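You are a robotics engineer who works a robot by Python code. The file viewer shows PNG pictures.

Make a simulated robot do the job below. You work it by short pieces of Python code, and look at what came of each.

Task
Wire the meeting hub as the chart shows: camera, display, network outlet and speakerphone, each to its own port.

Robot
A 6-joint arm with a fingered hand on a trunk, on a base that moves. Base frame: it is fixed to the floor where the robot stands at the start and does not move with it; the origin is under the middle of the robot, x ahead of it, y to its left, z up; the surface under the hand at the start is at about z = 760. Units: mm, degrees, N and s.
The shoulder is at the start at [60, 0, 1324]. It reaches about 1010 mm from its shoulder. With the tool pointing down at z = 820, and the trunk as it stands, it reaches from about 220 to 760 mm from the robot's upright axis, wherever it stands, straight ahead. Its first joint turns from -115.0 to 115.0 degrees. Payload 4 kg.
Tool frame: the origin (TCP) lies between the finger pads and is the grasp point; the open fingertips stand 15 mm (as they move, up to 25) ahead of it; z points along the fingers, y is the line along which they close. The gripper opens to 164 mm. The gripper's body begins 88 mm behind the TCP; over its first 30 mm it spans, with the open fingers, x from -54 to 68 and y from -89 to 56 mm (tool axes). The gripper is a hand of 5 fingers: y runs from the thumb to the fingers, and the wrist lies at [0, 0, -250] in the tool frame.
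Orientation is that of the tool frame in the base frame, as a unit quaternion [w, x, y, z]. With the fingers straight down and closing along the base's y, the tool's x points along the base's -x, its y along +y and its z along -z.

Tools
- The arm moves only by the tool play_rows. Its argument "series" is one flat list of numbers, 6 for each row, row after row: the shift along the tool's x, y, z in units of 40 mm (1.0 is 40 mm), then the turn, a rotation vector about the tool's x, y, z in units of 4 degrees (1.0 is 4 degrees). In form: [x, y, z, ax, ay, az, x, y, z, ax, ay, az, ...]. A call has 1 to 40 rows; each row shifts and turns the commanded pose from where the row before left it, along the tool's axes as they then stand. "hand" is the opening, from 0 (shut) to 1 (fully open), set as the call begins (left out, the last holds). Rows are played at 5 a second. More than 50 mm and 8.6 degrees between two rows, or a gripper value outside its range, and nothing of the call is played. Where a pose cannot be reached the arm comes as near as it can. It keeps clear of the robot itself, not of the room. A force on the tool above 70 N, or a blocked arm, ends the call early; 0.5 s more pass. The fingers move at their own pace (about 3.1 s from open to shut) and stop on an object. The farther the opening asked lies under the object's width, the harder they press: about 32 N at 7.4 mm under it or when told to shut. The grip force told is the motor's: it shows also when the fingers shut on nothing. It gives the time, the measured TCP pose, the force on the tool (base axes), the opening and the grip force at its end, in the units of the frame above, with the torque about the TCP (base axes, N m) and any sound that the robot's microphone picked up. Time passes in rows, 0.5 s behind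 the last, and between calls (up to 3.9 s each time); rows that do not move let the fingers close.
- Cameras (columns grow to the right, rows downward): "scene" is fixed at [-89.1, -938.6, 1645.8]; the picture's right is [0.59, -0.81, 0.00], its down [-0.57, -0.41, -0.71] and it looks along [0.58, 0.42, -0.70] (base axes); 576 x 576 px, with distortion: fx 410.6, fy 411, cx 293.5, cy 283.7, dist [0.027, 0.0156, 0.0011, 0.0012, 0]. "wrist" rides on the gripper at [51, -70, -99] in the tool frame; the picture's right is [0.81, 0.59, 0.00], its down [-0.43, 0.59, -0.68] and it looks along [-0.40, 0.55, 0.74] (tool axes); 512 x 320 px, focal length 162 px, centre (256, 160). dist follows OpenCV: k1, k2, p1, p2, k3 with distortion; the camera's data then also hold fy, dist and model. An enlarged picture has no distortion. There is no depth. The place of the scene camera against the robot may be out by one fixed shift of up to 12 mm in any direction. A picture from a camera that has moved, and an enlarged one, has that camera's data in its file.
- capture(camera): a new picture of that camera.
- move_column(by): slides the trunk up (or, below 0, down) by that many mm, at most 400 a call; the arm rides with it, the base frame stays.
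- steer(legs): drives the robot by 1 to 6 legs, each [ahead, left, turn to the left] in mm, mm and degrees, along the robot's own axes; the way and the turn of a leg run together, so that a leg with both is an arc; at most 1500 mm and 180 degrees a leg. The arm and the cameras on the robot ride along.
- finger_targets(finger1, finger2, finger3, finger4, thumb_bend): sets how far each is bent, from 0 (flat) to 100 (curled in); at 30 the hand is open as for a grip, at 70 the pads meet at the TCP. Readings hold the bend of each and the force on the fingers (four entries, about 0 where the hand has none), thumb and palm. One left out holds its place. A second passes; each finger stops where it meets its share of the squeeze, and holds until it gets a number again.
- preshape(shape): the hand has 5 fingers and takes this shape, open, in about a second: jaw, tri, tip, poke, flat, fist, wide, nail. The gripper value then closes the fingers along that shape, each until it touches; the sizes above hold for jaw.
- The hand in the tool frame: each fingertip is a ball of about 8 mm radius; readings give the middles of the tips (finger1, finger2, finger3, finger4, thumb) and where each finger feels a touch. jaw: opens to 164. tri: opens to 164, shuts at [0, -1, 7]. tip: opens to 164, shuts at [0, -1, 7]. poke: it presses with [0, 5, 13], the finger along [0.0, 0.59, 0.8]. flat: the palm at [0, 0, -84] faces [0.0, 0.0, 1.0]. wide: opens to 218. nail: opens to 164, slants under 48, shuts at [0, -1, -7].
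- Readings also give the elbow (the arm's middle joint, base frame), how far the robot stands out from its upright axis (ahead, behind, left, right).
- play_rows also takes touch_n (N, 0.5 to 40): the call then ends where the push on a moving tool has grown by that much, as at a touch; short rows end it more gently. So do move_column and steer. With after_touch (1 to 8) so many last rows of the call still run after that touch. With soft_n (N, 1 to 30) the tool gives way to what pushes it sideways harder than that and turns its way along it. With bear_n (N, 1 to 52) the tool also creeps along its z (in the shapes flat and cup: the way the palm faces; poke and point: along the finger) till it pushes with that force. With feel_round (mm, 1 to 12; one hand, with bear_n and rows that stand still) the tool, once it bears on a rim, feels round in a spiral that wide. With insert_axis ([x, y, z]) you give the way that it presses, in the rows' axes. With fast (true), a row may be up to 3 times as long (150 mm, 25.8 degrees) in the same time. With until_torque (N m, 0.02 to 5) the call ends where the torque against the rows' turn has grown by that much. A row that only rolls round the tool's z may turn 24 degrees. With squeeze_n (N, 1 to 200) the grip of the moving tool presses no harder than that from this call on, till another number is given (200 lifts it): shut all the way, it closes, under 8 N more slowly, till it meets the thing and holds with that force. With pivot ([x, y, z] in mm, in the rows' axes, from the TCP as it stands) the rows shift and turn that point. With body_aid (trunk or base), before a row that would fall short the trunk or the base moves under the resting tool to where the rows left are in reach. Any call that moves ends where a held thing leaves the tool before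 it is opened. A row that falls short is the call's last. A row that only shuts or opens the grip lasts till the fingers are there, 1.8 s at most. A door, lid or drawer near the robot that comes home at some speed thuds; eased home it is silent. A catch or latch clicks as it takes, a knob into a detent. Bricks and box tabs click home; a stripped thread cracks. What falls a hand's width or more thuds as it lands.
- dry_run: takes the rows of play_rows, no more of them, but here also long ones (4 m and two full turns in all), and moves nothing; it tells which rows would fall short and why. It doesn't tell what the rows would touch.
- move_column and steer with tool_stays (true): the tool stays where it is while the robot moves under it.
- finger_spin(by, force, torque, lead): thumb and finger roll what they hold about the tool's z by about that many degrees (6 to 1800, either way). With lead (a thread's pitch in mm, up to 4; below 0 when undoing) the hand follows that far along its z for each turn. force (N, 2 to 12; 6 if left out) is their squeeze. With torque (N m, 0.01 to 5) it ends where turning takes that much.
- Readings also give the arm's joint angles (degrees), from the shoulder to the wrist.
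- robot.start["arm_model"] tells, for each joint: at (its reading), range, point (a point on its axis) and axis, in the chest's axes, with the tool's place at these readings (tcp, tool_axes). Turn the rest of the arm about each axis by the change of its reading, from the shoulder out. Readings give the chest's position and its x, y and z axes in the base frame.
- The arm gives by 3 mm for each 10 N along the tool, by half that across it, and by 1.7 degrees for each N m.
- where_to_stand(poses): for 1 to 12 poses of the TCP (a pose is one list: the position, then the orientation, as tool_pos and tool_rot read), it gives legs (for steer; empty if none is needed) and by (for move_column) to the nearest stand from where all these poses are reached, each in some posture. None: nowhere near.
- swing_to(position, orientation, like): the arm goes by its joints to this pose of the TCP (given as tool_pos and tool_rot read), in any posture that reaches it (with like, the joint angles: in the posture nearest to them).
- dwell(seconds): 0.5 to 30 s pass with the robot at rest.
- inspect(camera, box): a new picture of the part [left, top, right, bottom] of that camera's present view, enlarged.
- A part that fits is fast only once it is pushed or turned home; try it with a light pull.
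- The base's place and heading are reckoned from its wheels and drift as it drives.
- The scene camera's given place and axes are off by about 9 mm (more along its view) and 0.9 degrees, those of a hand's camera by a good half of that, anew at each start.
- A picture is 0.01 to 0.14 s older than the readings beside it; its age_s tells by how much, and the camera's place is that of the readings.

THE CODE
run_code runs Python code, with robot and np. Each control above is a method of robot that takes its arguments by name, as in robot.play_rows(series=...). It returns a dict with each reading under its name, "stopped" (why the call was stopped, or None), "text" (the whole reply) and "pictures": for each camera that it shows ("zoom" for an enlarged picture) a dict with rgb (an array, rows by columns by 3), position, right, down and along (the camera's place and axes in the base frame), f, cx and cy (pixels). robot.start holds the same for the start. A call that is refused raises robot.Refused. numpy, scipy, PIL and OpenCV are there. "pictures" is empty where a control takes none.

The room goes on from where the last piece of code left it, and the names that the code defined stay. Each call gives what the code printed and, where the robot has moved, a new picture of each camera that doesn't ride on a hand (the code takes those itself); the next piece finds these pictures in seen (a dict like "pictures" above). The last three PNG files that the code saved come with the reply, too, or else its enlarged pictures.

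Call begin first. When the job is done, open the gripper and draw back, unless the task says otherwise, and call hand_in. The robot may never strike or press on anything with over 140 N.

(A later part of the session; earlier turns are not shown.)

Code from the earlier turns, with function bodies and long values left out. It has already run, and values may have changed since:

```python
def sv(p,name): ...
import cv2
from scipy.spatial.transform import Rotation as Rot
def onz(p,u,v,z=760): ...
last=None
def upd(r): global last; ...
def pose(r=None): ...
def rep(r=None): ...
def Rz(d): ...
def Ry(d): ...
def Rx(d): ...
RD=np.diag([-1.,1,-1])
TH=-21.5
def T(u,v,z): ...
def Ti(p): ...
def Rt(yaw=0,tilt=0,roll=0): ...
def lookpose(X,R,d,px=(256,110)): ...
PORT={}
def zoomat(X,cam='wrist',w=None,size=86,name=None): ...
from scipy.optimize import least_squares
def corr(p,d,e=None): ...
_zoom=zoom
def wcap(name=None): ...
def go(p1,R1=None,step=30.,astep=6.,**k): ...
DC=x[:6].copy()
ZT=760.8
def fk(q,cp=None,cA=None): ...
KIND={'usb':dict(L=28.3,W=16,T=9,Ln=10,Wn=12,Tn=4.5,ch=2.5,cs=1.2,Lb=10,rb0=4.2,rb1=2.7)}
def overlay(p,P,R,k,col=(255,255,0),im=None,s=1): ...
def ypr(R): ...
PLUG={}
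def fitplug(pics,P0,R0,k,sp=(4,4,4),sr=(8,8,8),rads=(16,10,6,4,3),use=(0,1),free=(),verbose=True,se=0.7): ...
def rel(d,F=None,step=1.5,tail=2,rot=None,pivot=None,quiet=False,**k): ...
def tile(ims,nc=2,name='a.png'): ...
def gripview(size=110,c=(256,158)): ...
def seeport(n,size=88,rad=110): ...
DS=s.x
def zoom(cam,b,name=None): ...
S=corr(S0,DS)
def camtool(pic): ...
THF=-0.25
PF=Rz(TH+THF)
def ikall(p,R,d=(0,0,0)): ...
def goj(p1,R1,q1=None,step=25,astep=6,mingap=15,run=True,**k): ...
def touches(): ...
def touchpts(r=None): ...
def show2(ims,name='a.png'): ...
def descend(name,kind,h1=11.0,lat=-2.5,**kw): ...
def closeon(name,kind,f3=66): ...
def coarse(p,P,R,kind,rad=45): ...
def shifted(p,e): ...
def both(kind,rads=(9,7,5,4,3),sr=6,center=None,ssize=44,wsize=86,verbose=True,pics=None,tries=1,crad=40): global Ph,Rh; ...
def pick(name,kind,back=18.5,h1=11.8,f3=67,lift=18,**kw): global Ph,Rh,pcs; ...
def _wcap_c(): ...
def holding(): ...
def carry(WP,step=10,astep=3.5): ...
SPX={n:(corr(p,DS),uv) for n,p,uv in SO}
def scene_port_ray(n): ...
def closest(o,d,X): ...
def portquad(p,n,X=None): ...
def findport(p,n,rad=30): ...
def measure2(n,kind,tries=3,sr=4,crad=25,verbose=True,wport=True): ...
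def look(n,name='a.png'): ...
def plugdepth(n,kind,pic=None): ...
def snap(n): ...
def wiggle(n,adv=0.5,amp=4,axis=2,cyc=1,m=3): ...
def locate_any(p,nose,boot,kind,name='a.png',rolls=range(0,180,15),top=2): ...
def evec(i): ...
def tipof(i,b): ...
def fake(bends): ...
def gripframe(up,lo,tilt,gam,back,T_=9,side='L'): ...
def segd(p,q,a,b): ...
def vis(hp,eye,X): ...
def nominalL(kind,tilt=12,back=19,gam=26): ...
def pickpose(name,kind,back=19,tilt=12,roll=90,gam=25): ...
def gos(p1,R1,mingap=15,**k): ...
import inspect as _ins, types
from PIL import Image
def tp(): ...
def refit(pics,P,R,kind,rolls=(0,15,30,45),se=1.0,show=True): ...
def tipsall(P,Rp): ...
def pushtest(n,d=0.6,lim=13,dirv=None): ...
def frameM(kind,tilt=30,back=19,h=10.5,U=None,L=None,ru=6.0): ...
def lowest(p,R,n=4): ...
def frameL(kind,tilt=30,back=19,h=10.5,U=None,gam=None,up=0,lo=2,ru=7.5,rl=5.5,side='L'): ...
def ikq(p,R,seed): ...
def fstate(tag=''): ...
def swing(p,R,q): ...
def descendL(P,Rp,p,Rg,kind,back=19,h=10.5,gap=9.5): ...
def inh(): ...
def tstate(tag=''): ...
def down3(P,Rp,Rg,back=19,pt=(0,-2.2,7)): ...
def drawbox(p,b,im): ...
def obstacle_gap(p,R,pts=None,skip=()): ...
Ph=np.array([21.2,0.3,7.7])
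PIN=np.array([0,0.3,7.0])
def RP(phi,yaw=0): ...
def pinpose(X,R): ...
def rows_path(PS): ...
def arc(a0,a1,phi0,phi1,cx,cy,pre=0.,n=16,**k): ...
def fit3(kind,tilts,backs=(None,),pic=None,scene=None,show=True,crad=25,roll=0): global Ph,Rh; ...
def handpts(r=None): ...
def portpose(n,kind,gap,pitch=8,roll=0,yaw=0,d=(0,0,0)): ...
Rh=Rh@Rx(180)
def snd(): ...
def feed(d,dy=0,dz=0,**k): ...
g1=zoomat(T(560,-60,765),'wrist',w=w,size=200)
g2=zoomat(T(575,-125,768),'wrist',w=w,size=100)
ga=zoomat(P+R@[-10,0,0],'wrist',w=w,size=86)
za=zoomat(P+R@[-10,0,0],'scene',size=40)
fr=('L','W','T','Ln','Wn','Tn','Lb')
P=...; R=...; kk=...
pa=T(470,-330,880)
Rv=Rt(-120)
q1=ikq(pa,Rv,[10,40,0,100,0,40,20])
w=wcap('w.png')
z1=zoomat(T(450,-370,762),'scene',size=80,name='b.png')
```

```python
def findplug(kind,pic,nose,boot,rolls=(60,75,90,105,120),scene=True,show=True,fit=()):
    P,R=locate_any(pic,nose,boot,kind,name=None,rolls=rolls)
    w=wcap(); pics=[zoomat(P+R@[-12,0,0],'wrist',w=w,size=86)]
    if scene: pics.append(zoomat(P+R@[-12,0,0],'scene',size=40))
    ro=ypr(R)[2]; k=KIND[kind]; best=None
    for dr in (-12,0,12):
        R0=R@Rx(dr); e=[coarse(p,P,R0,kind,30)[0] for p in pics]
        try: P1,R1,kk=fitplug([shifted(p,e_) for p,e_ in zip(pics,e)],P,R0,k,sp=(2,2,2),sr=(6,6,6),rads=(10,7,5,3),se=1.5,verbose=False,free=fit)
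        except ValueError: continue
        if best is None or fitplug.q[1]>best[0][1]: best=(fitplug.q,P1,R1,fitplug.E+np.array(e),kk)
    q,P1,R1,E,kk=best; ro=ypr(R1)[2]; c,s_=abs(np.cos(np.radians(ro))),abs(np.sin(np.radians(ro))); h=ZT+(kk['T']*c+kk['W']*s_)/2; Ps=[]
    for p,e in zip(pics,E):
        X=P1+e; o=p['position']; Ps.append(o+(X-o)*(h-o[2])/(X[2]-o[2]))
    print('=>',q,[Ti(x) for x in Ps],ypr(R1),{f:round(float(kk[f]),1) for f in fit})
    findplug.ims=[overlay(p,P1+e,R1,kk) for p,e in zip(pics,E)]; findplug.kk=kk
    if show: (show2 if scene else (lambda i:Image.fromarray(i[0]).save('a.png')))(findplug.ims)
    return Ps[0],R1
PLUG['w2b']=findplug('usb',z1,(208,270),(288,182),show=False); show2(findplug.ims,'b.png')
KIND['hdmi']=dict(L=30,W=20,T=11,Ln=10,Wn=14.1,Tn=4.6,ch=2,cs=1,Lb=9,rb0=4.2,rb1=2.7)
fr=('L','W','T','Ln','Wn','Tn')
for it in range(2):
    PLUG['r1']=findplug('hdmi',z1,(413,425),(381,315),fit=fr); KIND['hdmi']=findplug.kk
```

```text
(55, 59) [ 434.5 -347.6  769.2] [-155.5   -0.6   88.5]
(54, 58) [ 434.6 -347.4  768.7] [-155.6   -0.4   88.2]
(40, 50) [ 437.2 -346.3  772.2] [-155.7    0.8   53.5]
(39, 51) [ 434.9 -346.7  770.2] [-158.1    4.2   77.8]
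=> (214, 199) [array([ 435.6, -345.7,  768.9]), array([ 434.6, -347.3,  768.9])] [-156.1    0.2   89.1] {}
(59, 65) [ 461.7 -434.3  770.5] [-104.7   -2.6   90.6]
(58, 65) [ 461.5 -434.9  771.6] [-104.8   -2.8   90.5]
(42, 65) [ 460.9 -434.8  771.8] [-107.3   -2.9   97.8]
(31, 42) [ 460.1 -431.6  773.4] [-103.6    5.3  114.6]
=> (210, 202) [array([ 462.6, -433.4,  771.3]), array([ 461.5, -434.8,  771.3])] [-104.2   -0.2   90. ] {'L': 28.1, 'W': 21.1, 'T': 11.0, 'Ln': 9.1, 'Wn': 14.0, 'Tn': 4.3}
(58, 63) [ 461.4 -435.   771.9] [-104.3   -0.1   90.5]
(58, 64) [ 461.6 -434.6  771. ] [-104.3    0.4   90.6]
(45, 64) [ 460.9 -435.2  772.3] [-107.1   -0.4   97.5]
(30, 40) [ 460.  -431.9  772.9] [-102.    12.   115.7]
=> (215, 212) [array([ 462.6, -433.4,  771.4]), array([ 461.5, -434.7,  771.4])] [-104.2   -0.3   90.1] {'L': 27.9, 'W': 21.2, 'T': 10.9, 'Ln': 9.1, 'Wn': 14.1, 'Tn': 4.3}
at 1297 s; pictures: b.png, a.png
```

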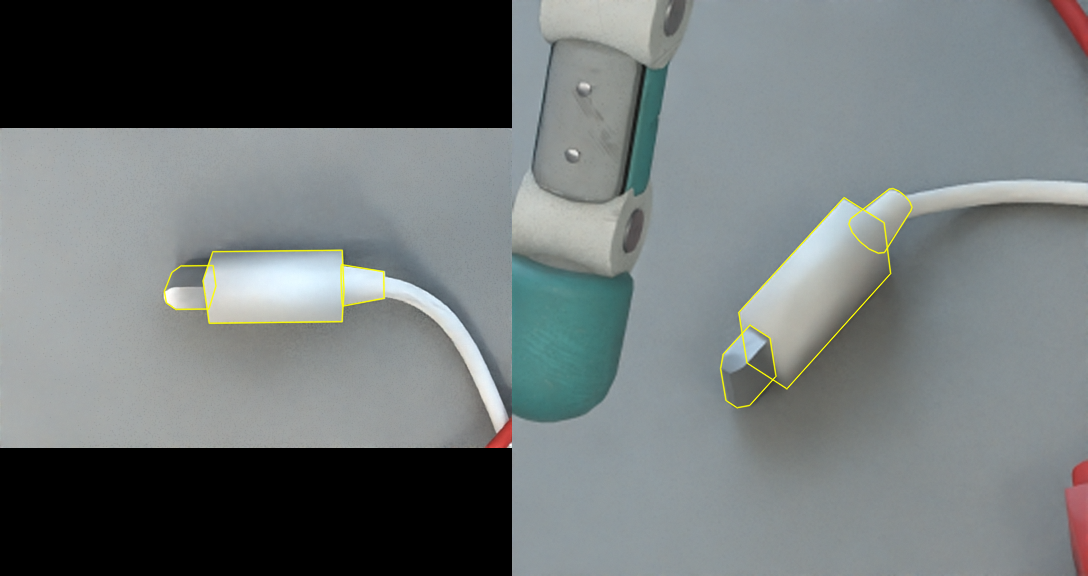

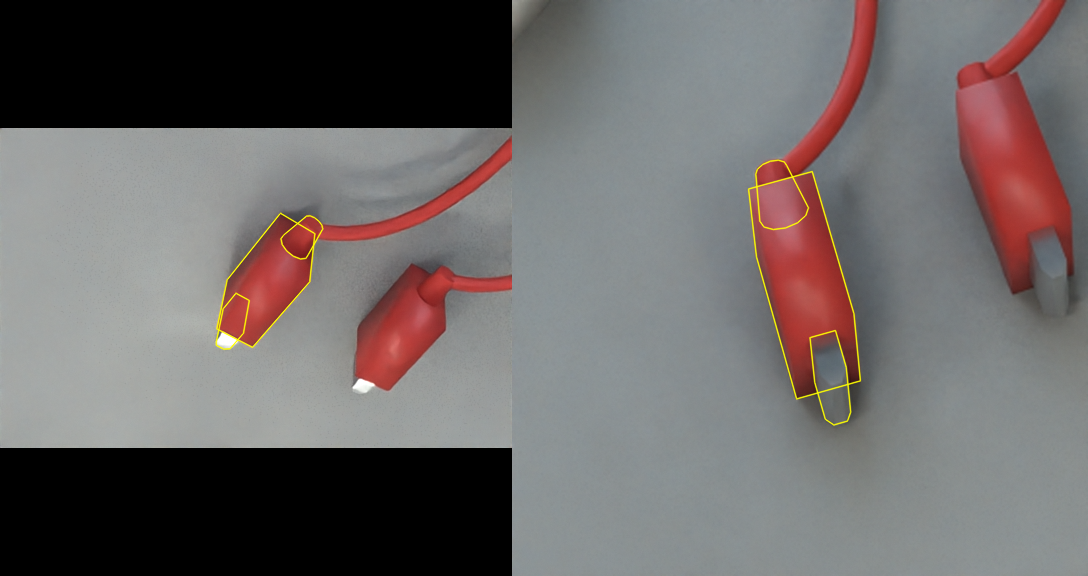

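```python
KIND['hdmi']=dict(L=28.1,W=21.1,T=11,Ln=9,Wn=14.1,Tn=4.5,ch=2,cs=1,Lb=9,rb0=4.2,rb1=2.7)
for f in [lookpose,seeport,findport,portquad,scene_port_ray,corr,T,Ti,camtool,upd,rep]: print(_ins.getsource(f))
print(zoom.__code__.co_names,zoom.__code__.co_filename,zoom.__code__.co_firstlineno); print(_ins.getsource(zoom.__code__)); print(DC,DS,TH,THF,PF, type(S))
```

```text
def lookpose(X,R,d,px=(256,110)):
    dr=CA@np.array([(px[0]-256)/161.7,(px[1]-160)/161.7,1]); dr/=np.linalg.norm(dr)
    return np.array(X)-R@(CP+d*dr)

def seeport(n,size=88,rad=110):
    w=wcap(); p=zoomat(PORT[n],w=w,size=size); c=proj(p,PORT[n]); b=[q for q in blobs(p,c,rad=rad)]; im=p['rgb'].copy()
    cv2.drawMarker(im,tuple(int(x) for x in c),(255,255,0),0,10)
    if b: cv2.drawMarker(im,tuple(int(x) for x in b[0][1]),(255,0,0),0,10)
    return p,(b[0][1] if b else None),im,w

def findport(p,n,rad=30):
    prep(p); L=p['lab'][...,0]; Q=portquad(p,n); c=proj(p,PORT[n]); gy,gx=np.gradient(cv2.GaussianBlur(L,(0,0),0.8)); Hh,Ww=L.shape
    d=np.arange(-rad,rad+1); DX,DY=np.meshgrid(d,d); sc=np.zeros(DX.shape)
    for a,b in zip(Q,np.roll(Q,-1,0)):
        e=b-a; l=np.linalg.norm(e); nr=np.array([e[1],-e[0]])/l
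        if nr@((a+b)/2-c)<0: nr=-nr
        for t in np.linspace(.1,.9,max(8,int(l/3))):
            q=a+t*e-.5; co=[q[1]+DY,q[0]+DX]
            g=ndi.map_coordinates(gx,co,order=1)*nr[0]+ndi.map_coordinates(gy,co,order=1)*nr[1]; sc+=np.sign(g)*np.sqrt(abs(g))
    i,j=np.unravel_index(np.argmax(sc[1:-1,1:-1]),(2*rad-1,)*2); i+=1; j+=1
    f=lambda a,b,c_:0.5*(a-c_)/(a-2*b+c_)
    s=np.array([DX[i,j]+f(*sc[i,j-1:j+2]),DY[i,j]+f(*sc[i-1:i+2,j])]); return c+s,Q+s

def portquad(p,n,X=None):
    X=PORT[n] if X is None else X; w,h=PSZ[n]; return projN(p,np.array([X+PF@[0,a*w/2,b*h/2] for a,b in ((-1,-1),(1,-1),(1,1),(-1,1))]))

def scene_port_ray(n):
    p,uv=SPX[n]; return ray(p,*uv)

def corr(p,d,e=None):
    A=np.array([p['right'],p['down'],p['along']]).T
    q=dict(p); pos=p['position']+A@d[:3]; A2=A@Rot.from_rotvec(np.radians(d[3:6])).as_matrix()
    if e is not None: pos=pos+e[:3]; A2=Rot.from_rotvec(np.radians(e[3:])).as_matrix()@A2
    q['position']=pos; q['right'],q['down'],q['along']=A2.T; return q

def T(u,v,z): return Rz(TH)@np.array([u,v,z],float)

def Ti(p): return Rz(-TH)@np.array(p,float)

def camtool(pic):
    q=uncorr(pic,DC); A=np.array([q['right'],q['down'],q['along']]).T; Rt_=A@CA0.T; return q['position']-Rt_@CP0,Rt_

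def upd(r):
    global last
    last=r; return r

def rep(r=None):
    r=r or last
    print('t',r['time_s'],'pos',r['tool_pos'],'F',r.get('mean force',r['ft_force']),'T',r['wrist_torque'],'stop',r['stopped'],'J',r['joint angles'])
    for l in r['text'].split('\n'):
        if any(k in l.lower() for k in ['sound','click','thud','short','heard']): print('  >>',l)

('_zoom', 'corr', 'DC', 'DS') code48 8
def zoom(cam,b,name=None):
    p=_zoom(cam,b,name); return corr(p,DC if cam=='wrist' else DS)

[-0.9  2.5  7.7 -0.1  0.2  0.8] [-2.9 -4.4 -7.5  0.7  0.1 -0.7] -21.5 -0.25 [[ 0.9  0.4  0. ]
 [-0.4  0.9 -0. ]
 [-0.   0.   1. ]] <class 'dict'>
at 1297 s; pictures: none, as the robot has not moved
```

```python
TOFF=np.zeros(3); WR=np.eye(3); WT=np.zeros(3)
def T(u,v,z): return Rz(TH)@np.array([u,v,z],float)+TOFF
def Ti(p): return Rz(-TH)@(np.array(p,float)-TOFF)
def ik(p,R,q0=None,d=(0,0,0)):
    q0=np.array(last['joint angles'] if q0 is None else q0,float); cp=np.array(last['chest position'])+Rz(TH)@np.array(d,float)
    def f(x):
        pp,RR=fk(np.insert(x,2,0),cp); return np.concatenate([pp-p,np.degrees(Rot.from_matrix(RR@R.T).as_rotvec())*5,(x-np.delete(q0,2))*1e-3])
    s=least_squares(f,np.delete(q0,2)); return np.insert(s.x,2,0),np.linalg.norm(s.fun[:6])
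def wmove(p,Rw,tw):
    q=dict(p); q['position']=Rw@np.array(p['position'])+tw
    for k_ in ('right','down','along'): q[k_]=Rw@np.array(p[k_])
    return q
def zoom(cam,b,name=None):
    p=_zoom(cam,b,name); return corr(p,DC) if cam=='wrist' else wmove(corr(p,DS),WR,WT)
def applydrift(dth,C,d):
    global TH,TOFF,WR,WT,PF,S
    Rw=Rz(dth); tw=C-Rw@C+d
    TH+=dth; TOFF=Rw@TOFF+tw; WR=Rw@WR; WT=Rw@WT+tw; PF=Rw@PF; S=wmove(S,Rw,tw)
    for n in PORT: PORT[n]=Rw@PORT[n]+tw
    for n in SPX: SPX[n]=(wmove(SPX[n][0],Rw,tw),SPX[n][1])
    for n in PLUG: PLUG[n]=(Rw@PLUG[n][0]+tw,Rw@PLUG[n][1])
def viewport(n,size=100,rad=60,d=215):
    R=Rt(-54,15); p=lookpose(PORT[n],R,d,px=(256,125)); q1=ikq(p,R,[10,50,0,80,0,40,-50]); goj(p,R,q1=q1,mingap=15)
    g=zoomat(PORT[n],'wrist',size=size); uv,Q=findport(g,n,rad=rad); X=onz(g,*uv,PORT[n][2])
    im=g['rgb'].copy(); cv2.polylines(im,[np.round((Q-.5)*16).astype(np.int32)],True,(255,0,0),1,cv2.LINE_AA,4)
    print(n,'offset',PF.T@(X-PORT[n])); return X-PORT[n],im
go(T(520,-330,930),Rt(-120),quiet=True)
upd(robot.move_column(by=-130))
BASE0={}; ims=[]
for n in ('LAN','CAM'):
    BASE0[n],im=viewport(n); ims.append(im)
tile(ims)
```

```text
Traceback (most recent call last):
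  File "code173", line 31, in <module>
    BASE0[n],im=viewport(n); ims.append(im)
                ~~~~~~~~^^^
  File "code173", line 23, in viewport
    R=Rt(-54,15); p=lookpose(PORT[n],R,d,px=(256,125)); q1=ikq(p,R,[10,50,0,80,0,40,-50]); goj(p,R,q1=q1,mingap=15)
                                                           ~~~^^^^^^^^^^^^^^^^^^^^^^^^^^^
  File "code134", line 2, in ikq
    q,e=ik(p,R,seed); q[[4,6]]=(q[[4,6]]+180)%360-180; assert e<1,(q,e); return q
                                                              ^^^
AssertionError: (array([ 34. ,  83.9,   0. ,  11.8,  -5.4,  64.6, -69.2]), np.float64(43.749000837582436))
at 1300 s; pictures: scene
```

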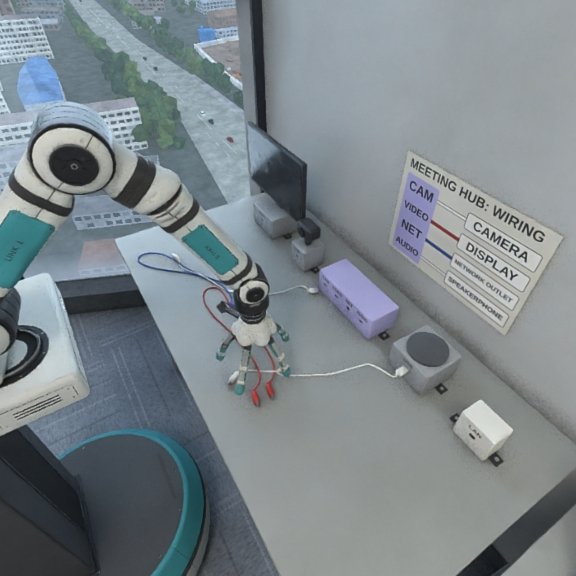

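```python
def viewport(n,size=100,rad=60,d=215,tilt=25):
    R=Rt(-54,tilt); p=lookpose(PORT[n],R,d,px=(256,120)); q1=ikq(p,R,[10,50,0,80,0,40,-50]); goj(p,R,q1=q1,mingap=15)
    g=zoomat(PORT[n],'wrist',size=size); uv,Q=findport(g,n,rad=rad); X=onz(g,*uv,PORT[n][2])
    im=g['rgb'].copy(); cv2.polylines(im,[np.round((Q-.5)*16).astype(np.int32)],True,(255,0,0),1,cv2.LINE_AA,4)
    print(n,'offset',PF.T@(X-PORT[n])); return X-PORT[n],im
BASE0={}; ims=[]
for n in ('AUDIO','CAM'):
    BASE0[n],im=viewport(n); ims.append(im)
tile(ims)
```

```text
goj to [  3.  51.   0.  74. -29.  42. -19.] rows 13 gap (6.4, 'f2tip', 'hub')
Traceback (most recent call last):
  File "code174", line 8, in <module>
    BASE0[n],im=viewport(n); ims.append(im)
                ~~~~~~~~^^^
  File "code174", line 2, in viewport
    R=Rt(-54,tilt); p=lookpose(PORT[n],R,d,px=(256,120)); q1=ikq(p,R,[10,50,0,80,0,40,-50]); goj(p,R,q1=q1,mingap=15)
                                                                                             ~~~^^^^^^^^^^^^^^^^^^^^^
  File "code68", line 28, in goj
    if g[0]<mingap: raise RuntimeError('too near')
                    ^^^^^^^^^^^^^^^^^^^^^^^^^^^^^^
RuntimeError: too near
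at 1300 s; pictures: none, as the robot has not moved
```

```python
BASE0={}; ims=[]
for n in ('AUDIO','CAM'):
    BASE0[n],im=viewport(n,d=245,size=86); ims.append(im)
tile(ims)
```

```text
goj to [  3.  46.   0.  80. -30.  41. -18.] rows 13 gap (24.5, 'f2tip', 'table')
t 1303.6 pos [570.7, -601.5, 900.5] F [0.37, -0.04, -0.05] T [-0.01, -0.02, 0.01] stop None J [2.6, 46.3, 0.0, 80.3, -30.2, 41.1, -18.2]
   err [ 1.2  0.5 -1.6]
AUDIO offset [-0.6  0.7  0. ]
goj to [-13.  49.   0.  76. -31.  49.  -5.] rows 8 gap (30.2, 'f2tip', 'hub')
t 1305.8 pos [632.0, -444.3, 900.1] F [-0.15, 0.31, 0.23] T [0.01, -0.04, -0.01] stop None J [-12.6, 48.2, 0.0, 76.7, -31.1, 48.9, -4.3]
   err [-0.2  0.1 -1.8]
CAM offset [ 0.7 -0.7  0. ]
at 1306 s; pictures: scene, a.png
```

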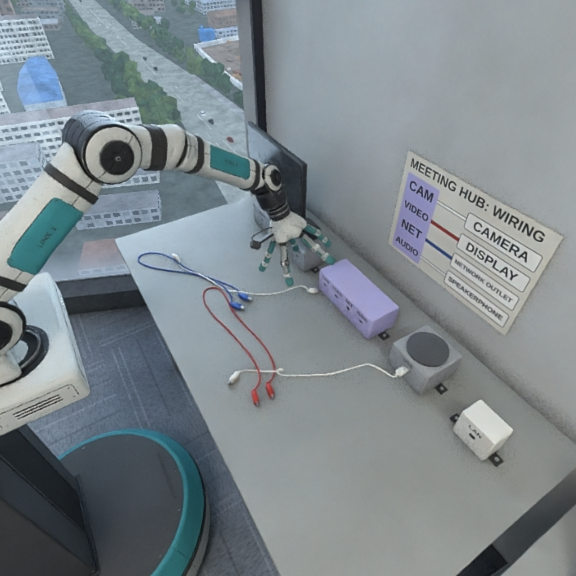

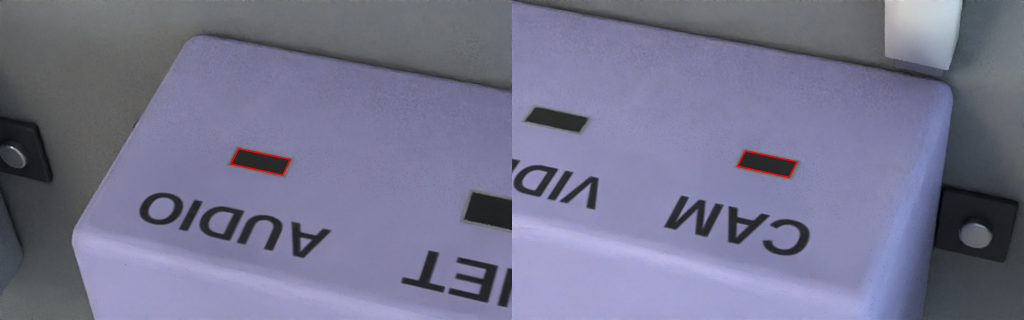

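```python
go(T(620,-230,950),Rt(-54,10),quiet=True)
upd(robot.steer(legs=[[0,-200,0]])); print(last['stopped'],last['robot x, y, heading'],Ti(last['chest position']))
O={}; ims=[]
for n in ('CAM','LAN'):
    p0,R0=pose(); go(p0*[1,1,0]+[0,0,950],R0,quiet=True)
    O[n],im=viewport(n,d=245,size=100,rad=70,tilt=30); ims.append(im)
tile(ims)
```

```text
None [-160.9, -402.2, -21.6] [  -1.5 -431.4 1123.7]
goj to [-30.  63.   0.  53. -33.  65.   9.] rows 13 gap (30.9, 'f2tip', 'cambase')
t 1313.3 pos [629.5, -437.1, 897.7] F [0.38, 0.12, 0.53] T [0.0, 0.01, 0.01] stop None J [-30.4, 61.7, 0.0, 53.7, -33.1, 65.3, 8.6]
   err [-0.6 -0.6  1.9]
CAM offset [-0.1 -0.4  0. ]
goj to [ 17.  50.   0.  77. -33.  33. -28.] rows 24 gap (16.1, 'f2tip', 'spk')
t 1320.3 pos [427.3, -941.9, 895.6] F [-0.22, -0.1, 0.0] T [0.0, 0.04, 0.01] stop None J [16.6, 48.9, 0.0, 78.1, -33.3, 32.8, -27.7]
   err [-0.7  1.2 -0.3]
LAN offset [0.3 0.3 0. ]
at 1320 s; pictures: scene, a.png
```

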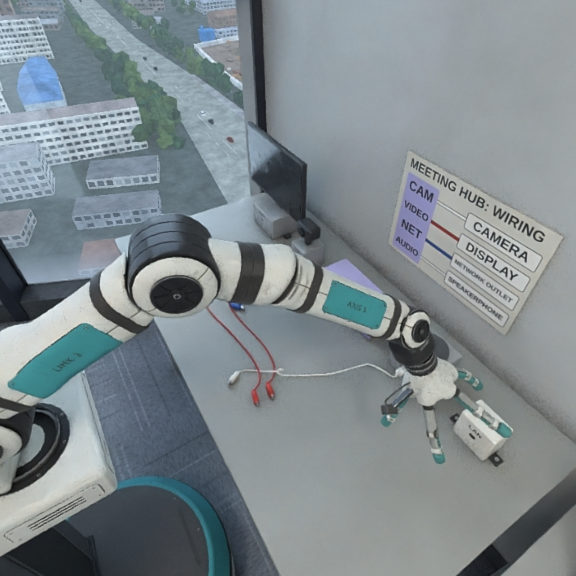

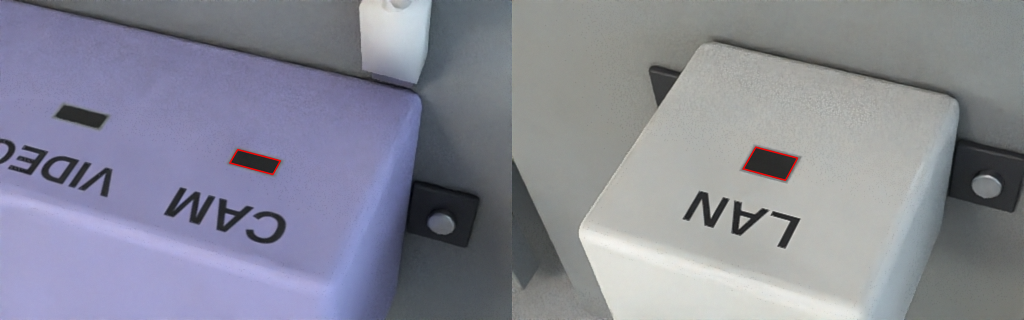

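```python
def pivframe(side,rho=18):
    return (Rz(TH-90)@Rx(rho),RD) if side=='left' else (Rz(TH+90)@Rx(-rho),Rz(180)@RD)
def pivpose(side,Xc,a,phi,cx,cy,gap=0,rho=18):
    Fr,H=pivframe(side,rho); R=Fr@Ry(phi)@H; ar=np.radians(a)
    X=Xc+Fr@[-(cx*np.cos(ar)+cy*np.sin(ar))-gap,0,cx*np.sin(ar)-cy*np.cos(ar)]; return X-R@PIN,R
FK=fake([25,68,68,25,68]); HP=handpts(FK); print(RD)
Xc=T(820,-190,830)
for a,phi in ((42,42),(50,30),(58,10),(62,-5),(64,-18)):
    p,R=pivpose('left',Xc,a,phi,28.5,4.3); print(a,phi,obstacle_gap(p,R,HP),ikall(p,R)[1],ikall(p,R,(0,0,-70))[1])
Ph0,Rh0=Ph,Rh
t=np.radians(80); n=np.array([-np.cos(t),0,np.sin(t)]); zt=np.array([0,-1.,0]); Rh=np.array([n,np.cross(zt,n),zt]).T; Ph=PIN+n*18
for nme in ('AUDIO','NET','VIDEO','CAM','camera'):
    p,R=portpose(nme,'usb',-9,7.5); print(nme,obstacle_gap(p,R,HP,skip=('table',)),ikall(p,R,(0,0,-70)))
```

```text
[[-1.  0.  0.]
 [ 0.  1.  0.]
 [ 0.  0. -1.]]
42 42 (-1.8, 'f4tip', 'hub') [-8.0, 69.0, 0.0, 53.0, -124.0, -50.0, 146.0, 0] [-8.0, 62.0, 0.0, 55.0, -127.0, -52.0, 150.0, 0]
50 30 (4.1, 'f4tip', 'hub') [-11.0, 65.0, 0.0, 56.0, -140.0, -43.0, 160.0, 0] [-11.0, 59.0, 0.0, 57.0, -143.0, -47.0, 165.0, 0]
58 10 (8.4, 'f3tip', 'hub') [-18.0, 64.0, 0.0, 53.0, -174.0, -43.0, -167.0, 0] [-18.0, 59.0, 0.0, 52.0, -175.0, -49.0, -167.0, 0]
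62 -5 (9.5, 'f3tip', 'hub') [-23.0, 70.0, 0.0, 42.0, 166.0, -54.0, -150.0, 0] [-23.0, 64.0, 0.0, 42.0, 167.0, -60.0, -151.0, 0]
64 -18 (10.9, 'f3tip', 'hub') [-27.0, 87.0, 0.0, 12.0, 155.0, -75.0, -146.0, 1] [-27.0, 81.0, 0.0, 12.0, 155.0, -80.0, -148.0, 0]
AUDIO (-7.0, 'f4tip', 'hub') [[-11.0, 58.0, 0.0, 102.0, -157.0, 64.0, -9.0, 0], [-11.0, 58.0, 0.0, 102.0, 23.0, -64.0, 171.0, 0]]
NET (-7.2, 'f4tip', 'hub') [[-17.0, 59.0, 0.0, 99.0, -149.0, 63.0, -12.0, 0], [-17.0, 59.0, 0.0, 99.0, 31.0, -63.0, 168.0, 0]]
VIDEO (-2.4, 'f4tip', 'hub') [[-23.0, 60.0, 0.0, 95.0, -142.0, 63.0, -16.0, 0], [-23.0, 60.0, 0.0, 95.0, 38.0, -63.0, 164.0, 0]]
CAM (7.6, 'thtip', 'hub') [[-28.0, 62.0, 0.0, 90.0, -135.0, 62.0, -21.0, 0], [-28.0, 62.0, 0.0, 90.0, 45.0, -62.0, 159.0, 0]]
camera (7.8, 'thtip', 'cambase') [[-41.0, 72.0, 0.0, 67.0, -117.0, 60.0, -38.0, 0], [-41.0, 72.0, 0.0, 67.0, 63.0, -60.0, 142.0, 0]]
at 1320 s; pictures: none, as the robot has not moved
```

```python
def pick3(name,kind,hand='-x',back=19,opening=None,dpsi=0,sq=5,lift=20):
    global Ph,Rh
    k=KIND[kind]; P,R=PLUG[name]; psi=ypr(R)[0]+dpsi; Rp=Rz(TH+psi); Rg=Rt(psi+(180 if hand=='+x' else 0))
    upd(robot.play_rows(series=[0]*6*(12 if last['grip_width']>60 else 5),hand=(opening or k['T']+12)/164,squeeze_n=sq))
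    down3(P,Rp,Rg,back=back)
    if last['finger forces'][4]+last['finger forces'][1]+last['finger forces'][2]>0.4: rel([0,0,0.5],tail=1,quiet=True)
    upd(robot.play_rows(series=[0]*6*9,hand=2/164,squeeze_n=sq)); tstate('closed')
    rel([0,0,6],step=1.5,quiet=True,tail=0); rel([0,0,lift-6],step=3,tail=3,quiet=True); tstate('lifted')
    fit3.sx=1 if hand=='+x' else -1; zt=np.array([0,-1.,0]); n=np.array([fit3.sx,0,0.]); Rh=np.array([n,np.cross(zt,n),zt]).T; Ph=PIN+n*back
def hover(name,hand='-x',z=890,dpsi=0,back=19,seed=None):
    P,R=PLUG[name]; psi=ypr(R)[0]+dpsi; Rg=Rt(psi+(180 if hand=='+x' else 0)); pa=np.array([P[0],P[1],z])+Rz(TH+psi)@[-back,0,0]
    q1=ikq(pa,Rg,seed or [0,40,0,100,0,40,0]); goj(pa,Rg,q1=q1,mingap=15)
p0,R0=pose(); go(p0*[1,1,0]+[0,0,960],R0,quiet=True)
upd(robot.move_column(by=100))
hover('w2b')
print(ikall(np.array([*PLUG['w2b'][0][:2],776]),pose()[1]))
pick3('w2b','usb')
g=gripview(120,(250,150)); zs=zoomat(pose()[0],'scene',size=110); show2([g['rgb'],zs['rgb']])
```

```text
goj to [-14.  32.   0. 126.  -0.  22.  80.] rows 23 gap (114.3, 'f2tip', 'table')
t 1328.8 pos [299.0, -480.0, 889.6] F [0.1, 0.23, 0.28] T [0.01, 0.01, 0.02] stop None J [-13.7, 31.8, 0.0, 126.1, 0.0, 21.9, 79.8]
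   err [ 1.4  0.5 -0.4]
[[-13.0, 49.0, 0.0, 123.0, -1.0, 8.0, 80.0, 0], [-13.0, 49.0, 0.0, 123.0, 179.0, -8.0, -100.0, 0]]
t 1342.6 pos [297.7, -480.6, 777.1] F [-0.8, 0.1, -0.6] T [0.0, 0.01, -0.02] stop stopped in row 11: the force on the tool changed by as much as was asked; the commanded pose now lies on the row's line, as far along as the tool got J [-13.5, 49.9, 0.0, 119.9, 1.2, 9.9, 78.4]
[[-30.1  14.6   9.5]
 [ -8.1  15.3  10.4]
 [-19.5 -18.3  10. ]] [0.0, 0.0, 0.0, 0.0, 0.1, 0.0] [None, None, None, None, None]
closed tip w 6.7 gf 4.7 b [21.0, 68.0, 68.0, 24.0, 68.0] F [0.0, 5.5, 3.5, 0.1, 5.2] tips [7.2, 8.8, 7.3] [-7.2, 9.3, 7.0] [0.1, -12.0, 6.9] touch [None, [5.5, 6.2, 9.1], [-4.3, 4.7, 6.5], None, [0.4, -6.7, 7.0]]
lifted tip w 6.0 gf 5.5 b [21.0, 68.0, 68.0, 24.0, 68.0] F [0.1, 3.5, 3.6, 0.1, 5.2] tips [7.2, 8.8, 7.3] [-7.5, 9.3, 6.7] [0.1, -12.0, 6.9] touch [None, [6.6, 3.8, 6.6], [-5.9, 4.4, 6.7], None, [0.3, -4.5, 6.5]]
at 1348 s; pictures: scene, a.png
```

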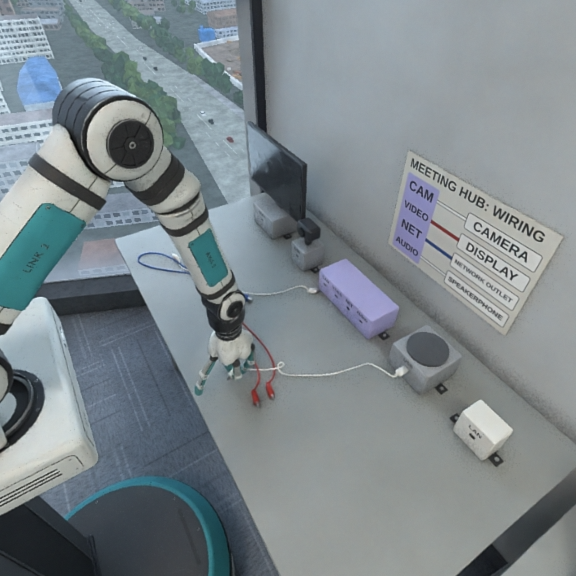

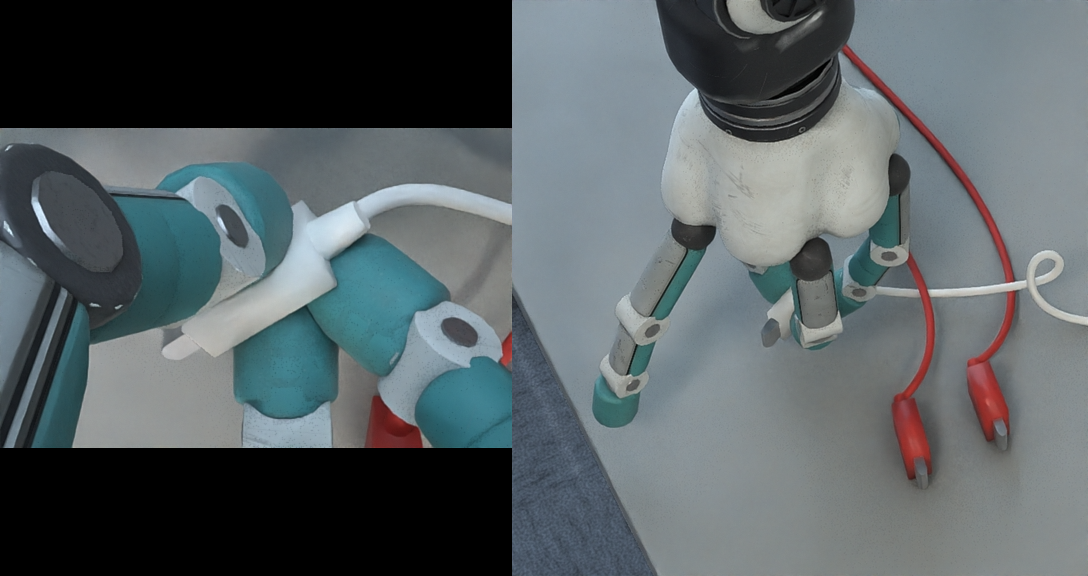

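```python
rel([0,0,25],step=5,quiet=True)
upd(robot.move_column(by=-100,tool_stays=True)); print(last['stopped'],last['joint angles'],Ti(pose()[0]))
ims=[]
for (u,v,z,yw) in ((425,-400,828,-160),(402,-460,830,-165),(392,-530,835,-170)):
    go(T(u,v,z),Rt(yw),step=6,astep=3,touch_n=3,quiet=True); tstate(); print(last['mean force'],last['joint angles'])
    ims.append(zoomat(T(500,-430,770),'scene',size=130)['rgb'])
    if last['stopped']: break
tile(ims,3)
```

```text
None [-13.4, 26.8, 0.0, 127.2, 0.5, 25.7, 79.1] [ 452.5 -339.   821. ]
 tip w 6.8 gf 5.6 b [21.0, 68.0, 68.0, 24.0, 68.0] F [0.0, 3.8, 3.8, 0.1, 5.6] tips [7.2, 8.8, 7.3] [-6.9, 10.0, 7.3] [-0.6, -11.9, 7.8] touch [None, [5.3, 5.1, 7.2], [-5.0, 5.1, 7.7], None, [0.1, -6.0, 7.4]]
Traceback (most recent call last):
  File "code179", line 5, in <module>
    go(T(u,v,z),Rt(yw),step=6,astep=3,touch_n=3,quiet=True); tstate(); print(last['mean force'],last['joint angles'])
                                                                             ~~~~^^^^^^^^^^^^^^
KeyError: 'mean force'
at 1355 s; pictures: scene
```

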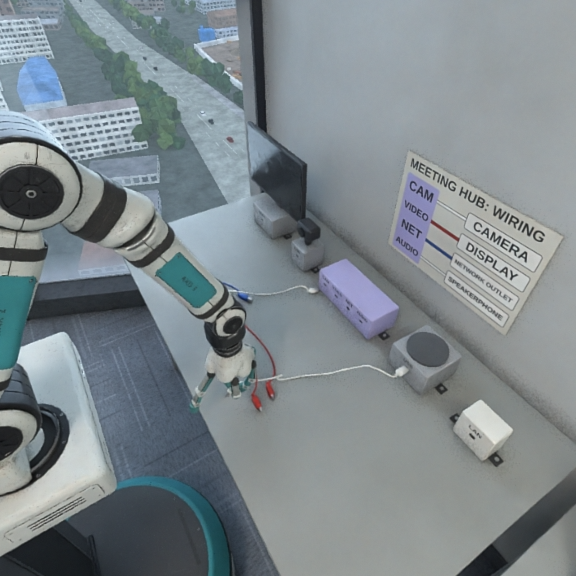

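```python
ims=[]
for (u,v,z,yw) in ((402,-460,830,-165),(392,-530,835,-170),(395,-590,838,-170)):
    go(T(u,v,z),Rt(yw),step=6,astep=3,touch_n=3,quiet=True,tail=3); print(last['finger forces'],last['ft_force'],last['joint angles'])
    ims.append(zoomat(T(500,-440,770),'scene',size=130)['rgb'])
    if last['stopped']: break
tile(ims,3)
```

```text
[0.0, 3.7, 3.8, 0.0, 5.5, 0.0] [0.6, 0.8, 0.0] [3.9, 19.9, 0.0, 137.6, -0.3, 22.7, 71.0]
[0.0, 3.6, 3.8, 0.1, 5.5, 0.0] [0.2, 1.1, -0.2] [15.9, 19.1, 0.0, 137.6, -0.1, 23.2, 64.0]
[0.0, 3.4, 3.7, 0.0, 5.2, 0.0] [-0.1, 0.1, 0.0] [24.4, 20.7, 0.0, 133.9, 0.0, 25.3, 55.4]
at 1365 s; pictures: scene, a.png
```

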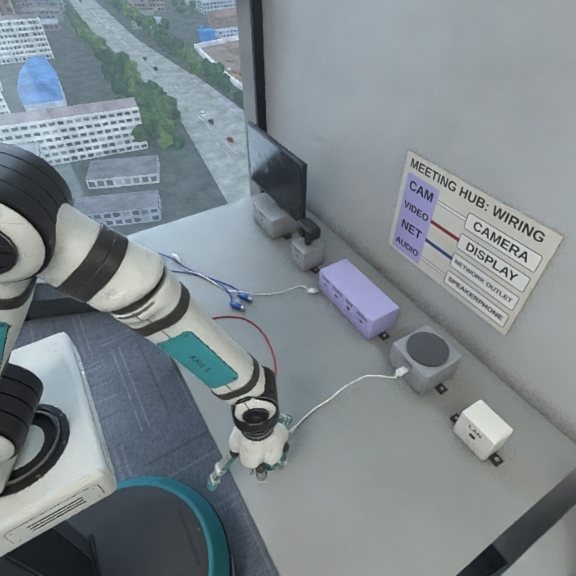

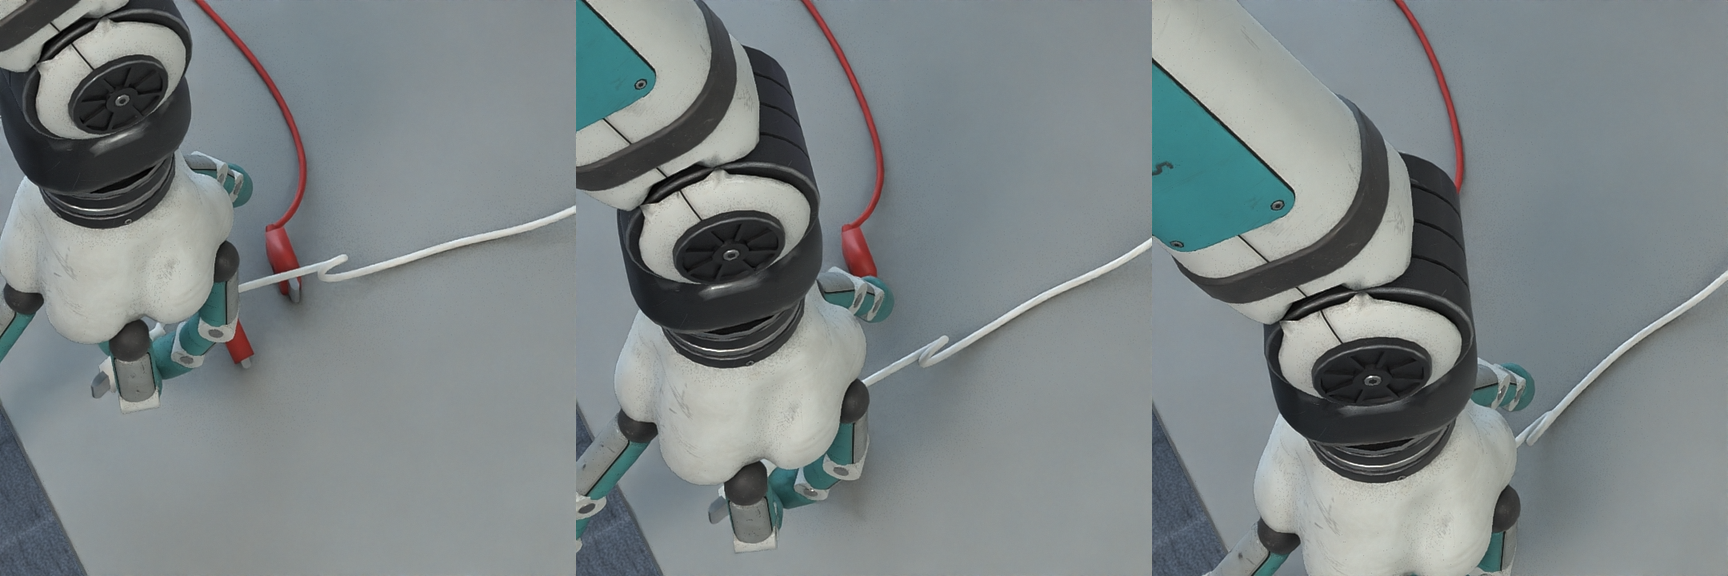

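```python
w=wcap(); Image.fromarray(w['rgb']).resize((1024,640),Image.LANCZOS).save('a.png'); z=zoomat(T(430,-560,790),'scene',size=120,name='b.png')
```

```text
at 1365 s; pictures: a.png, b.png
```

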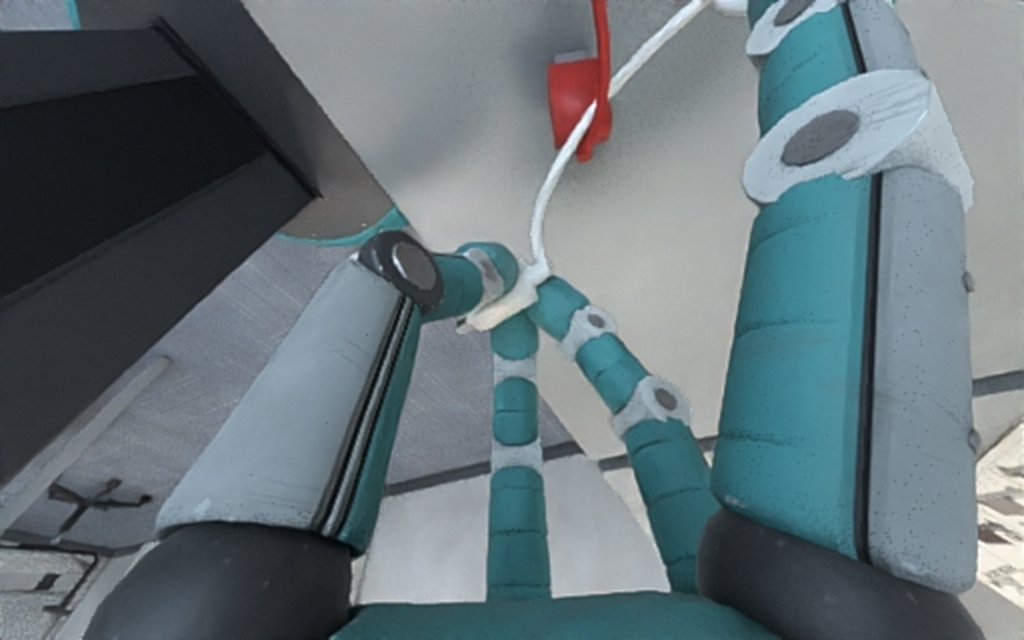

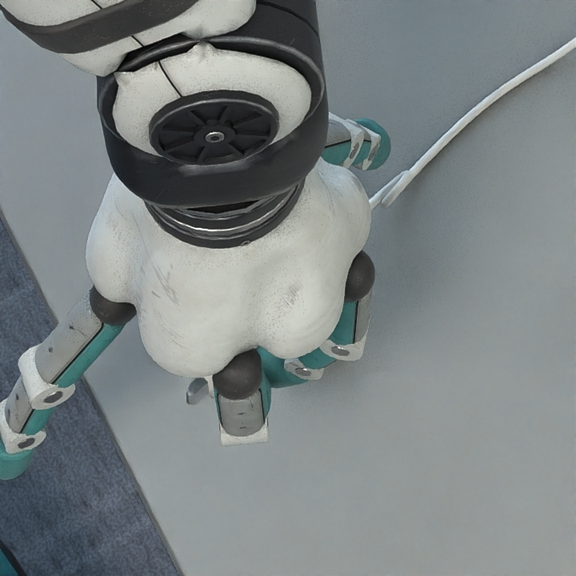

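```python
go(T(405,-580,800),Rt(-170),step=4,touch_n=3,quiet=True)
go(T(415,-505,800),Rt(-165),step=5,touch_n=3,quiet=True,tail=4)
w=wcap(); Image.fromarray(w['rgb']).resize((1024,640),Image.LANCZOS).save('a.png'); z=zoomat(T(450,-540,790),'scene',size=120,name='b.png')
```

```text
at 1372 s; pictures: scene, a.png, b.png
```

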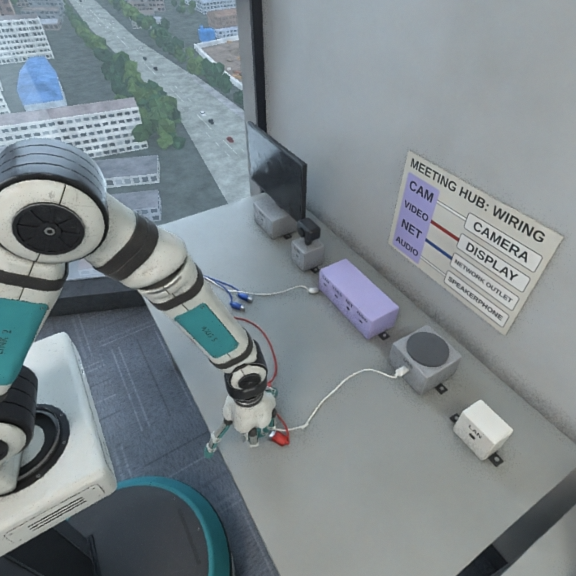

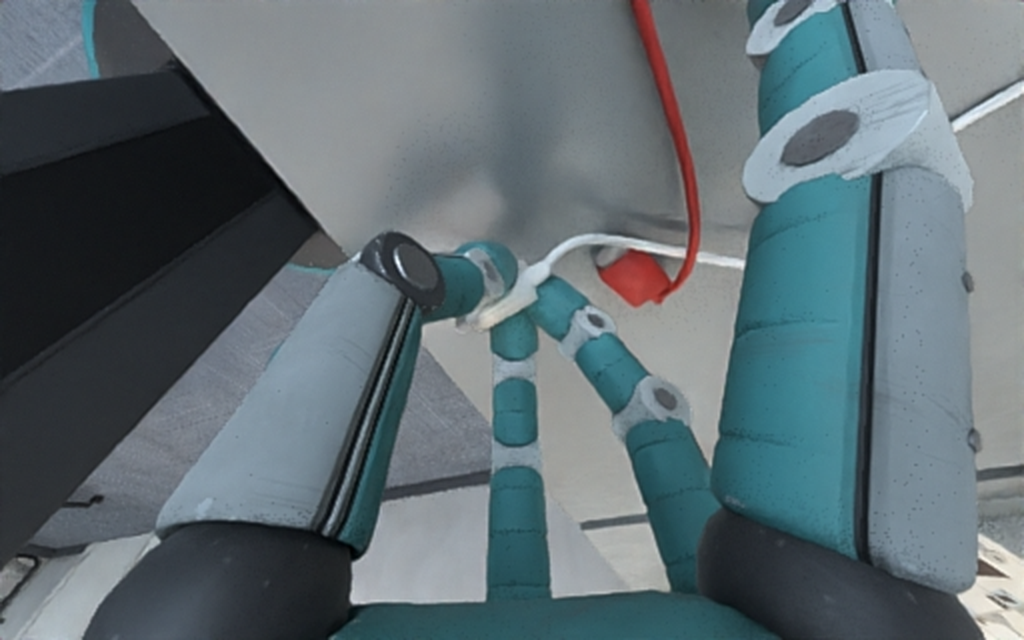

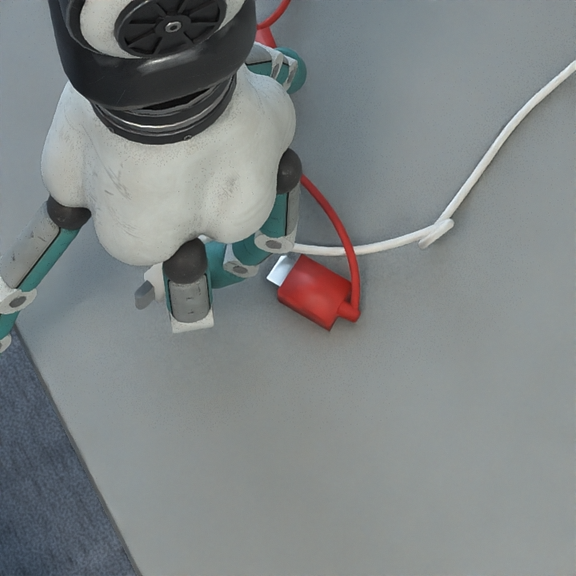

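```python
go(T(405,-450,800),Rt(-165),step=5,touch_n=3,quiet=True,tail=4)
w=wcap(); Image.fromarray(w['rgb']).resize((1024,640),Image.LANCZOS).save('a.png'); z=zoomat(T(450,-500,790),'scene',size=120,name='b.png')
for uv in ((335,20),(345,100)): print(Ti(onz(w,*uv,765)))
```

```text
[ 478.1 -398.7  765. ]
[ 482.7 -453.9  765. ]
at 1375 s; pictures: scene, a.png, b.png
```

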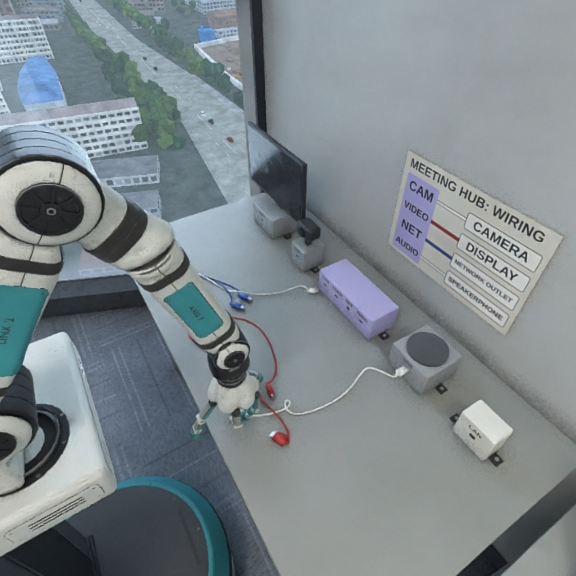

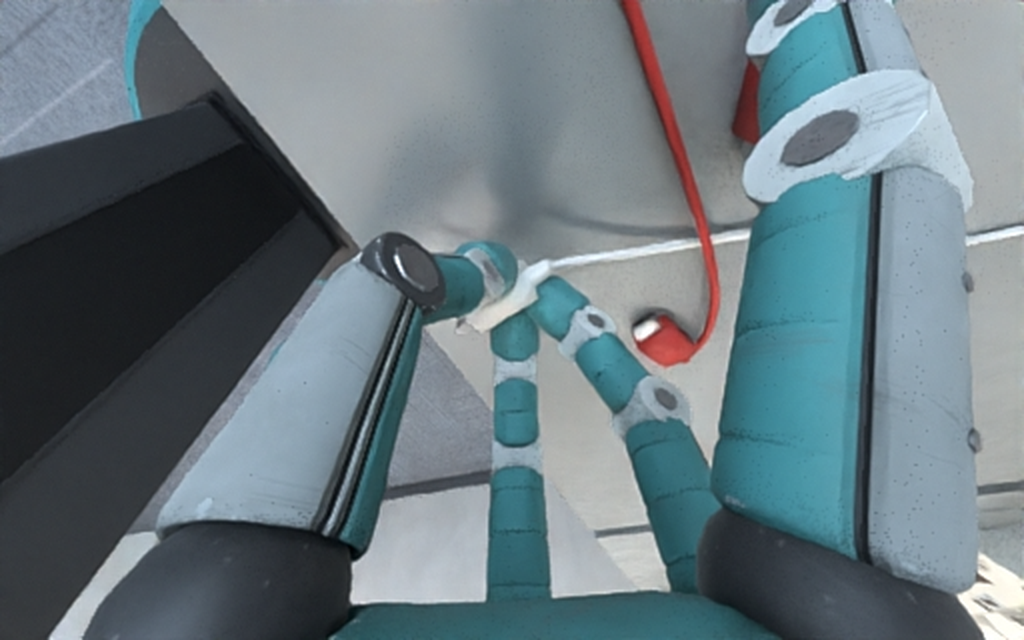

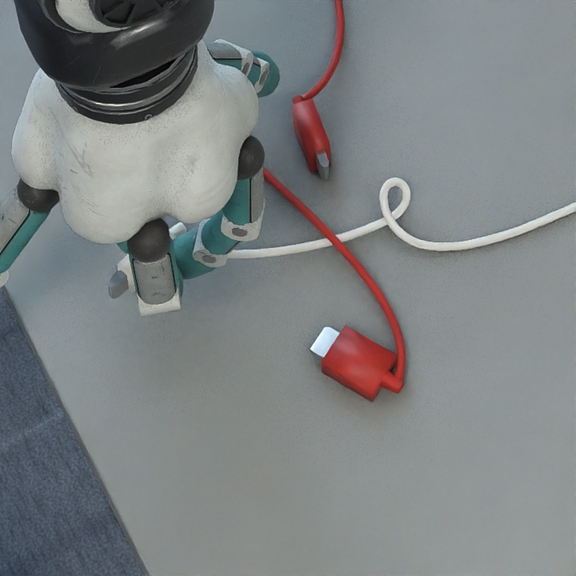

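```python
def setdown(opening=24,zfin=777.0,up=60):
    p0,R0=pose(); go(np.array([p0[0],p0[1],zfin+6]),R0,step=3,touch_n=3,quiet=True)
    if not last['stopped']: rel([0,0,zfin-pose()[0][2]],step=1,touch_n=2.5,tail=2,quiet=True)
    print(Ti(pose()[0]),last['ft_force'],touchpts())
    upd(robot.play_rows(series=[0]*6*6,hand=opening/164)); rel([0,0,20],step=4,quiet=True,tail=0); rel([0,0,up-20],step=10,quiet=True)
setdown(up=90)
upd(robot.play_rows(series=[0]*6*12,hand=0.8))
go(T(450,-470,880),Rt(-150),quiet=True)
z1=zoomat(T(450,-490,762),'scene',size=110,name='b.png'); w=wcap('w.png')
```

```text
[ 405.5 -450.5  777. ] [0.7, 0.0, -0.7] [None, [4.5, 4.5, 7.2], [-5.1, 3.9, 6.7], None, [0.1, -6.1, 7.2]]
at 1390 s; pictures: scene, b.png, w.png
```

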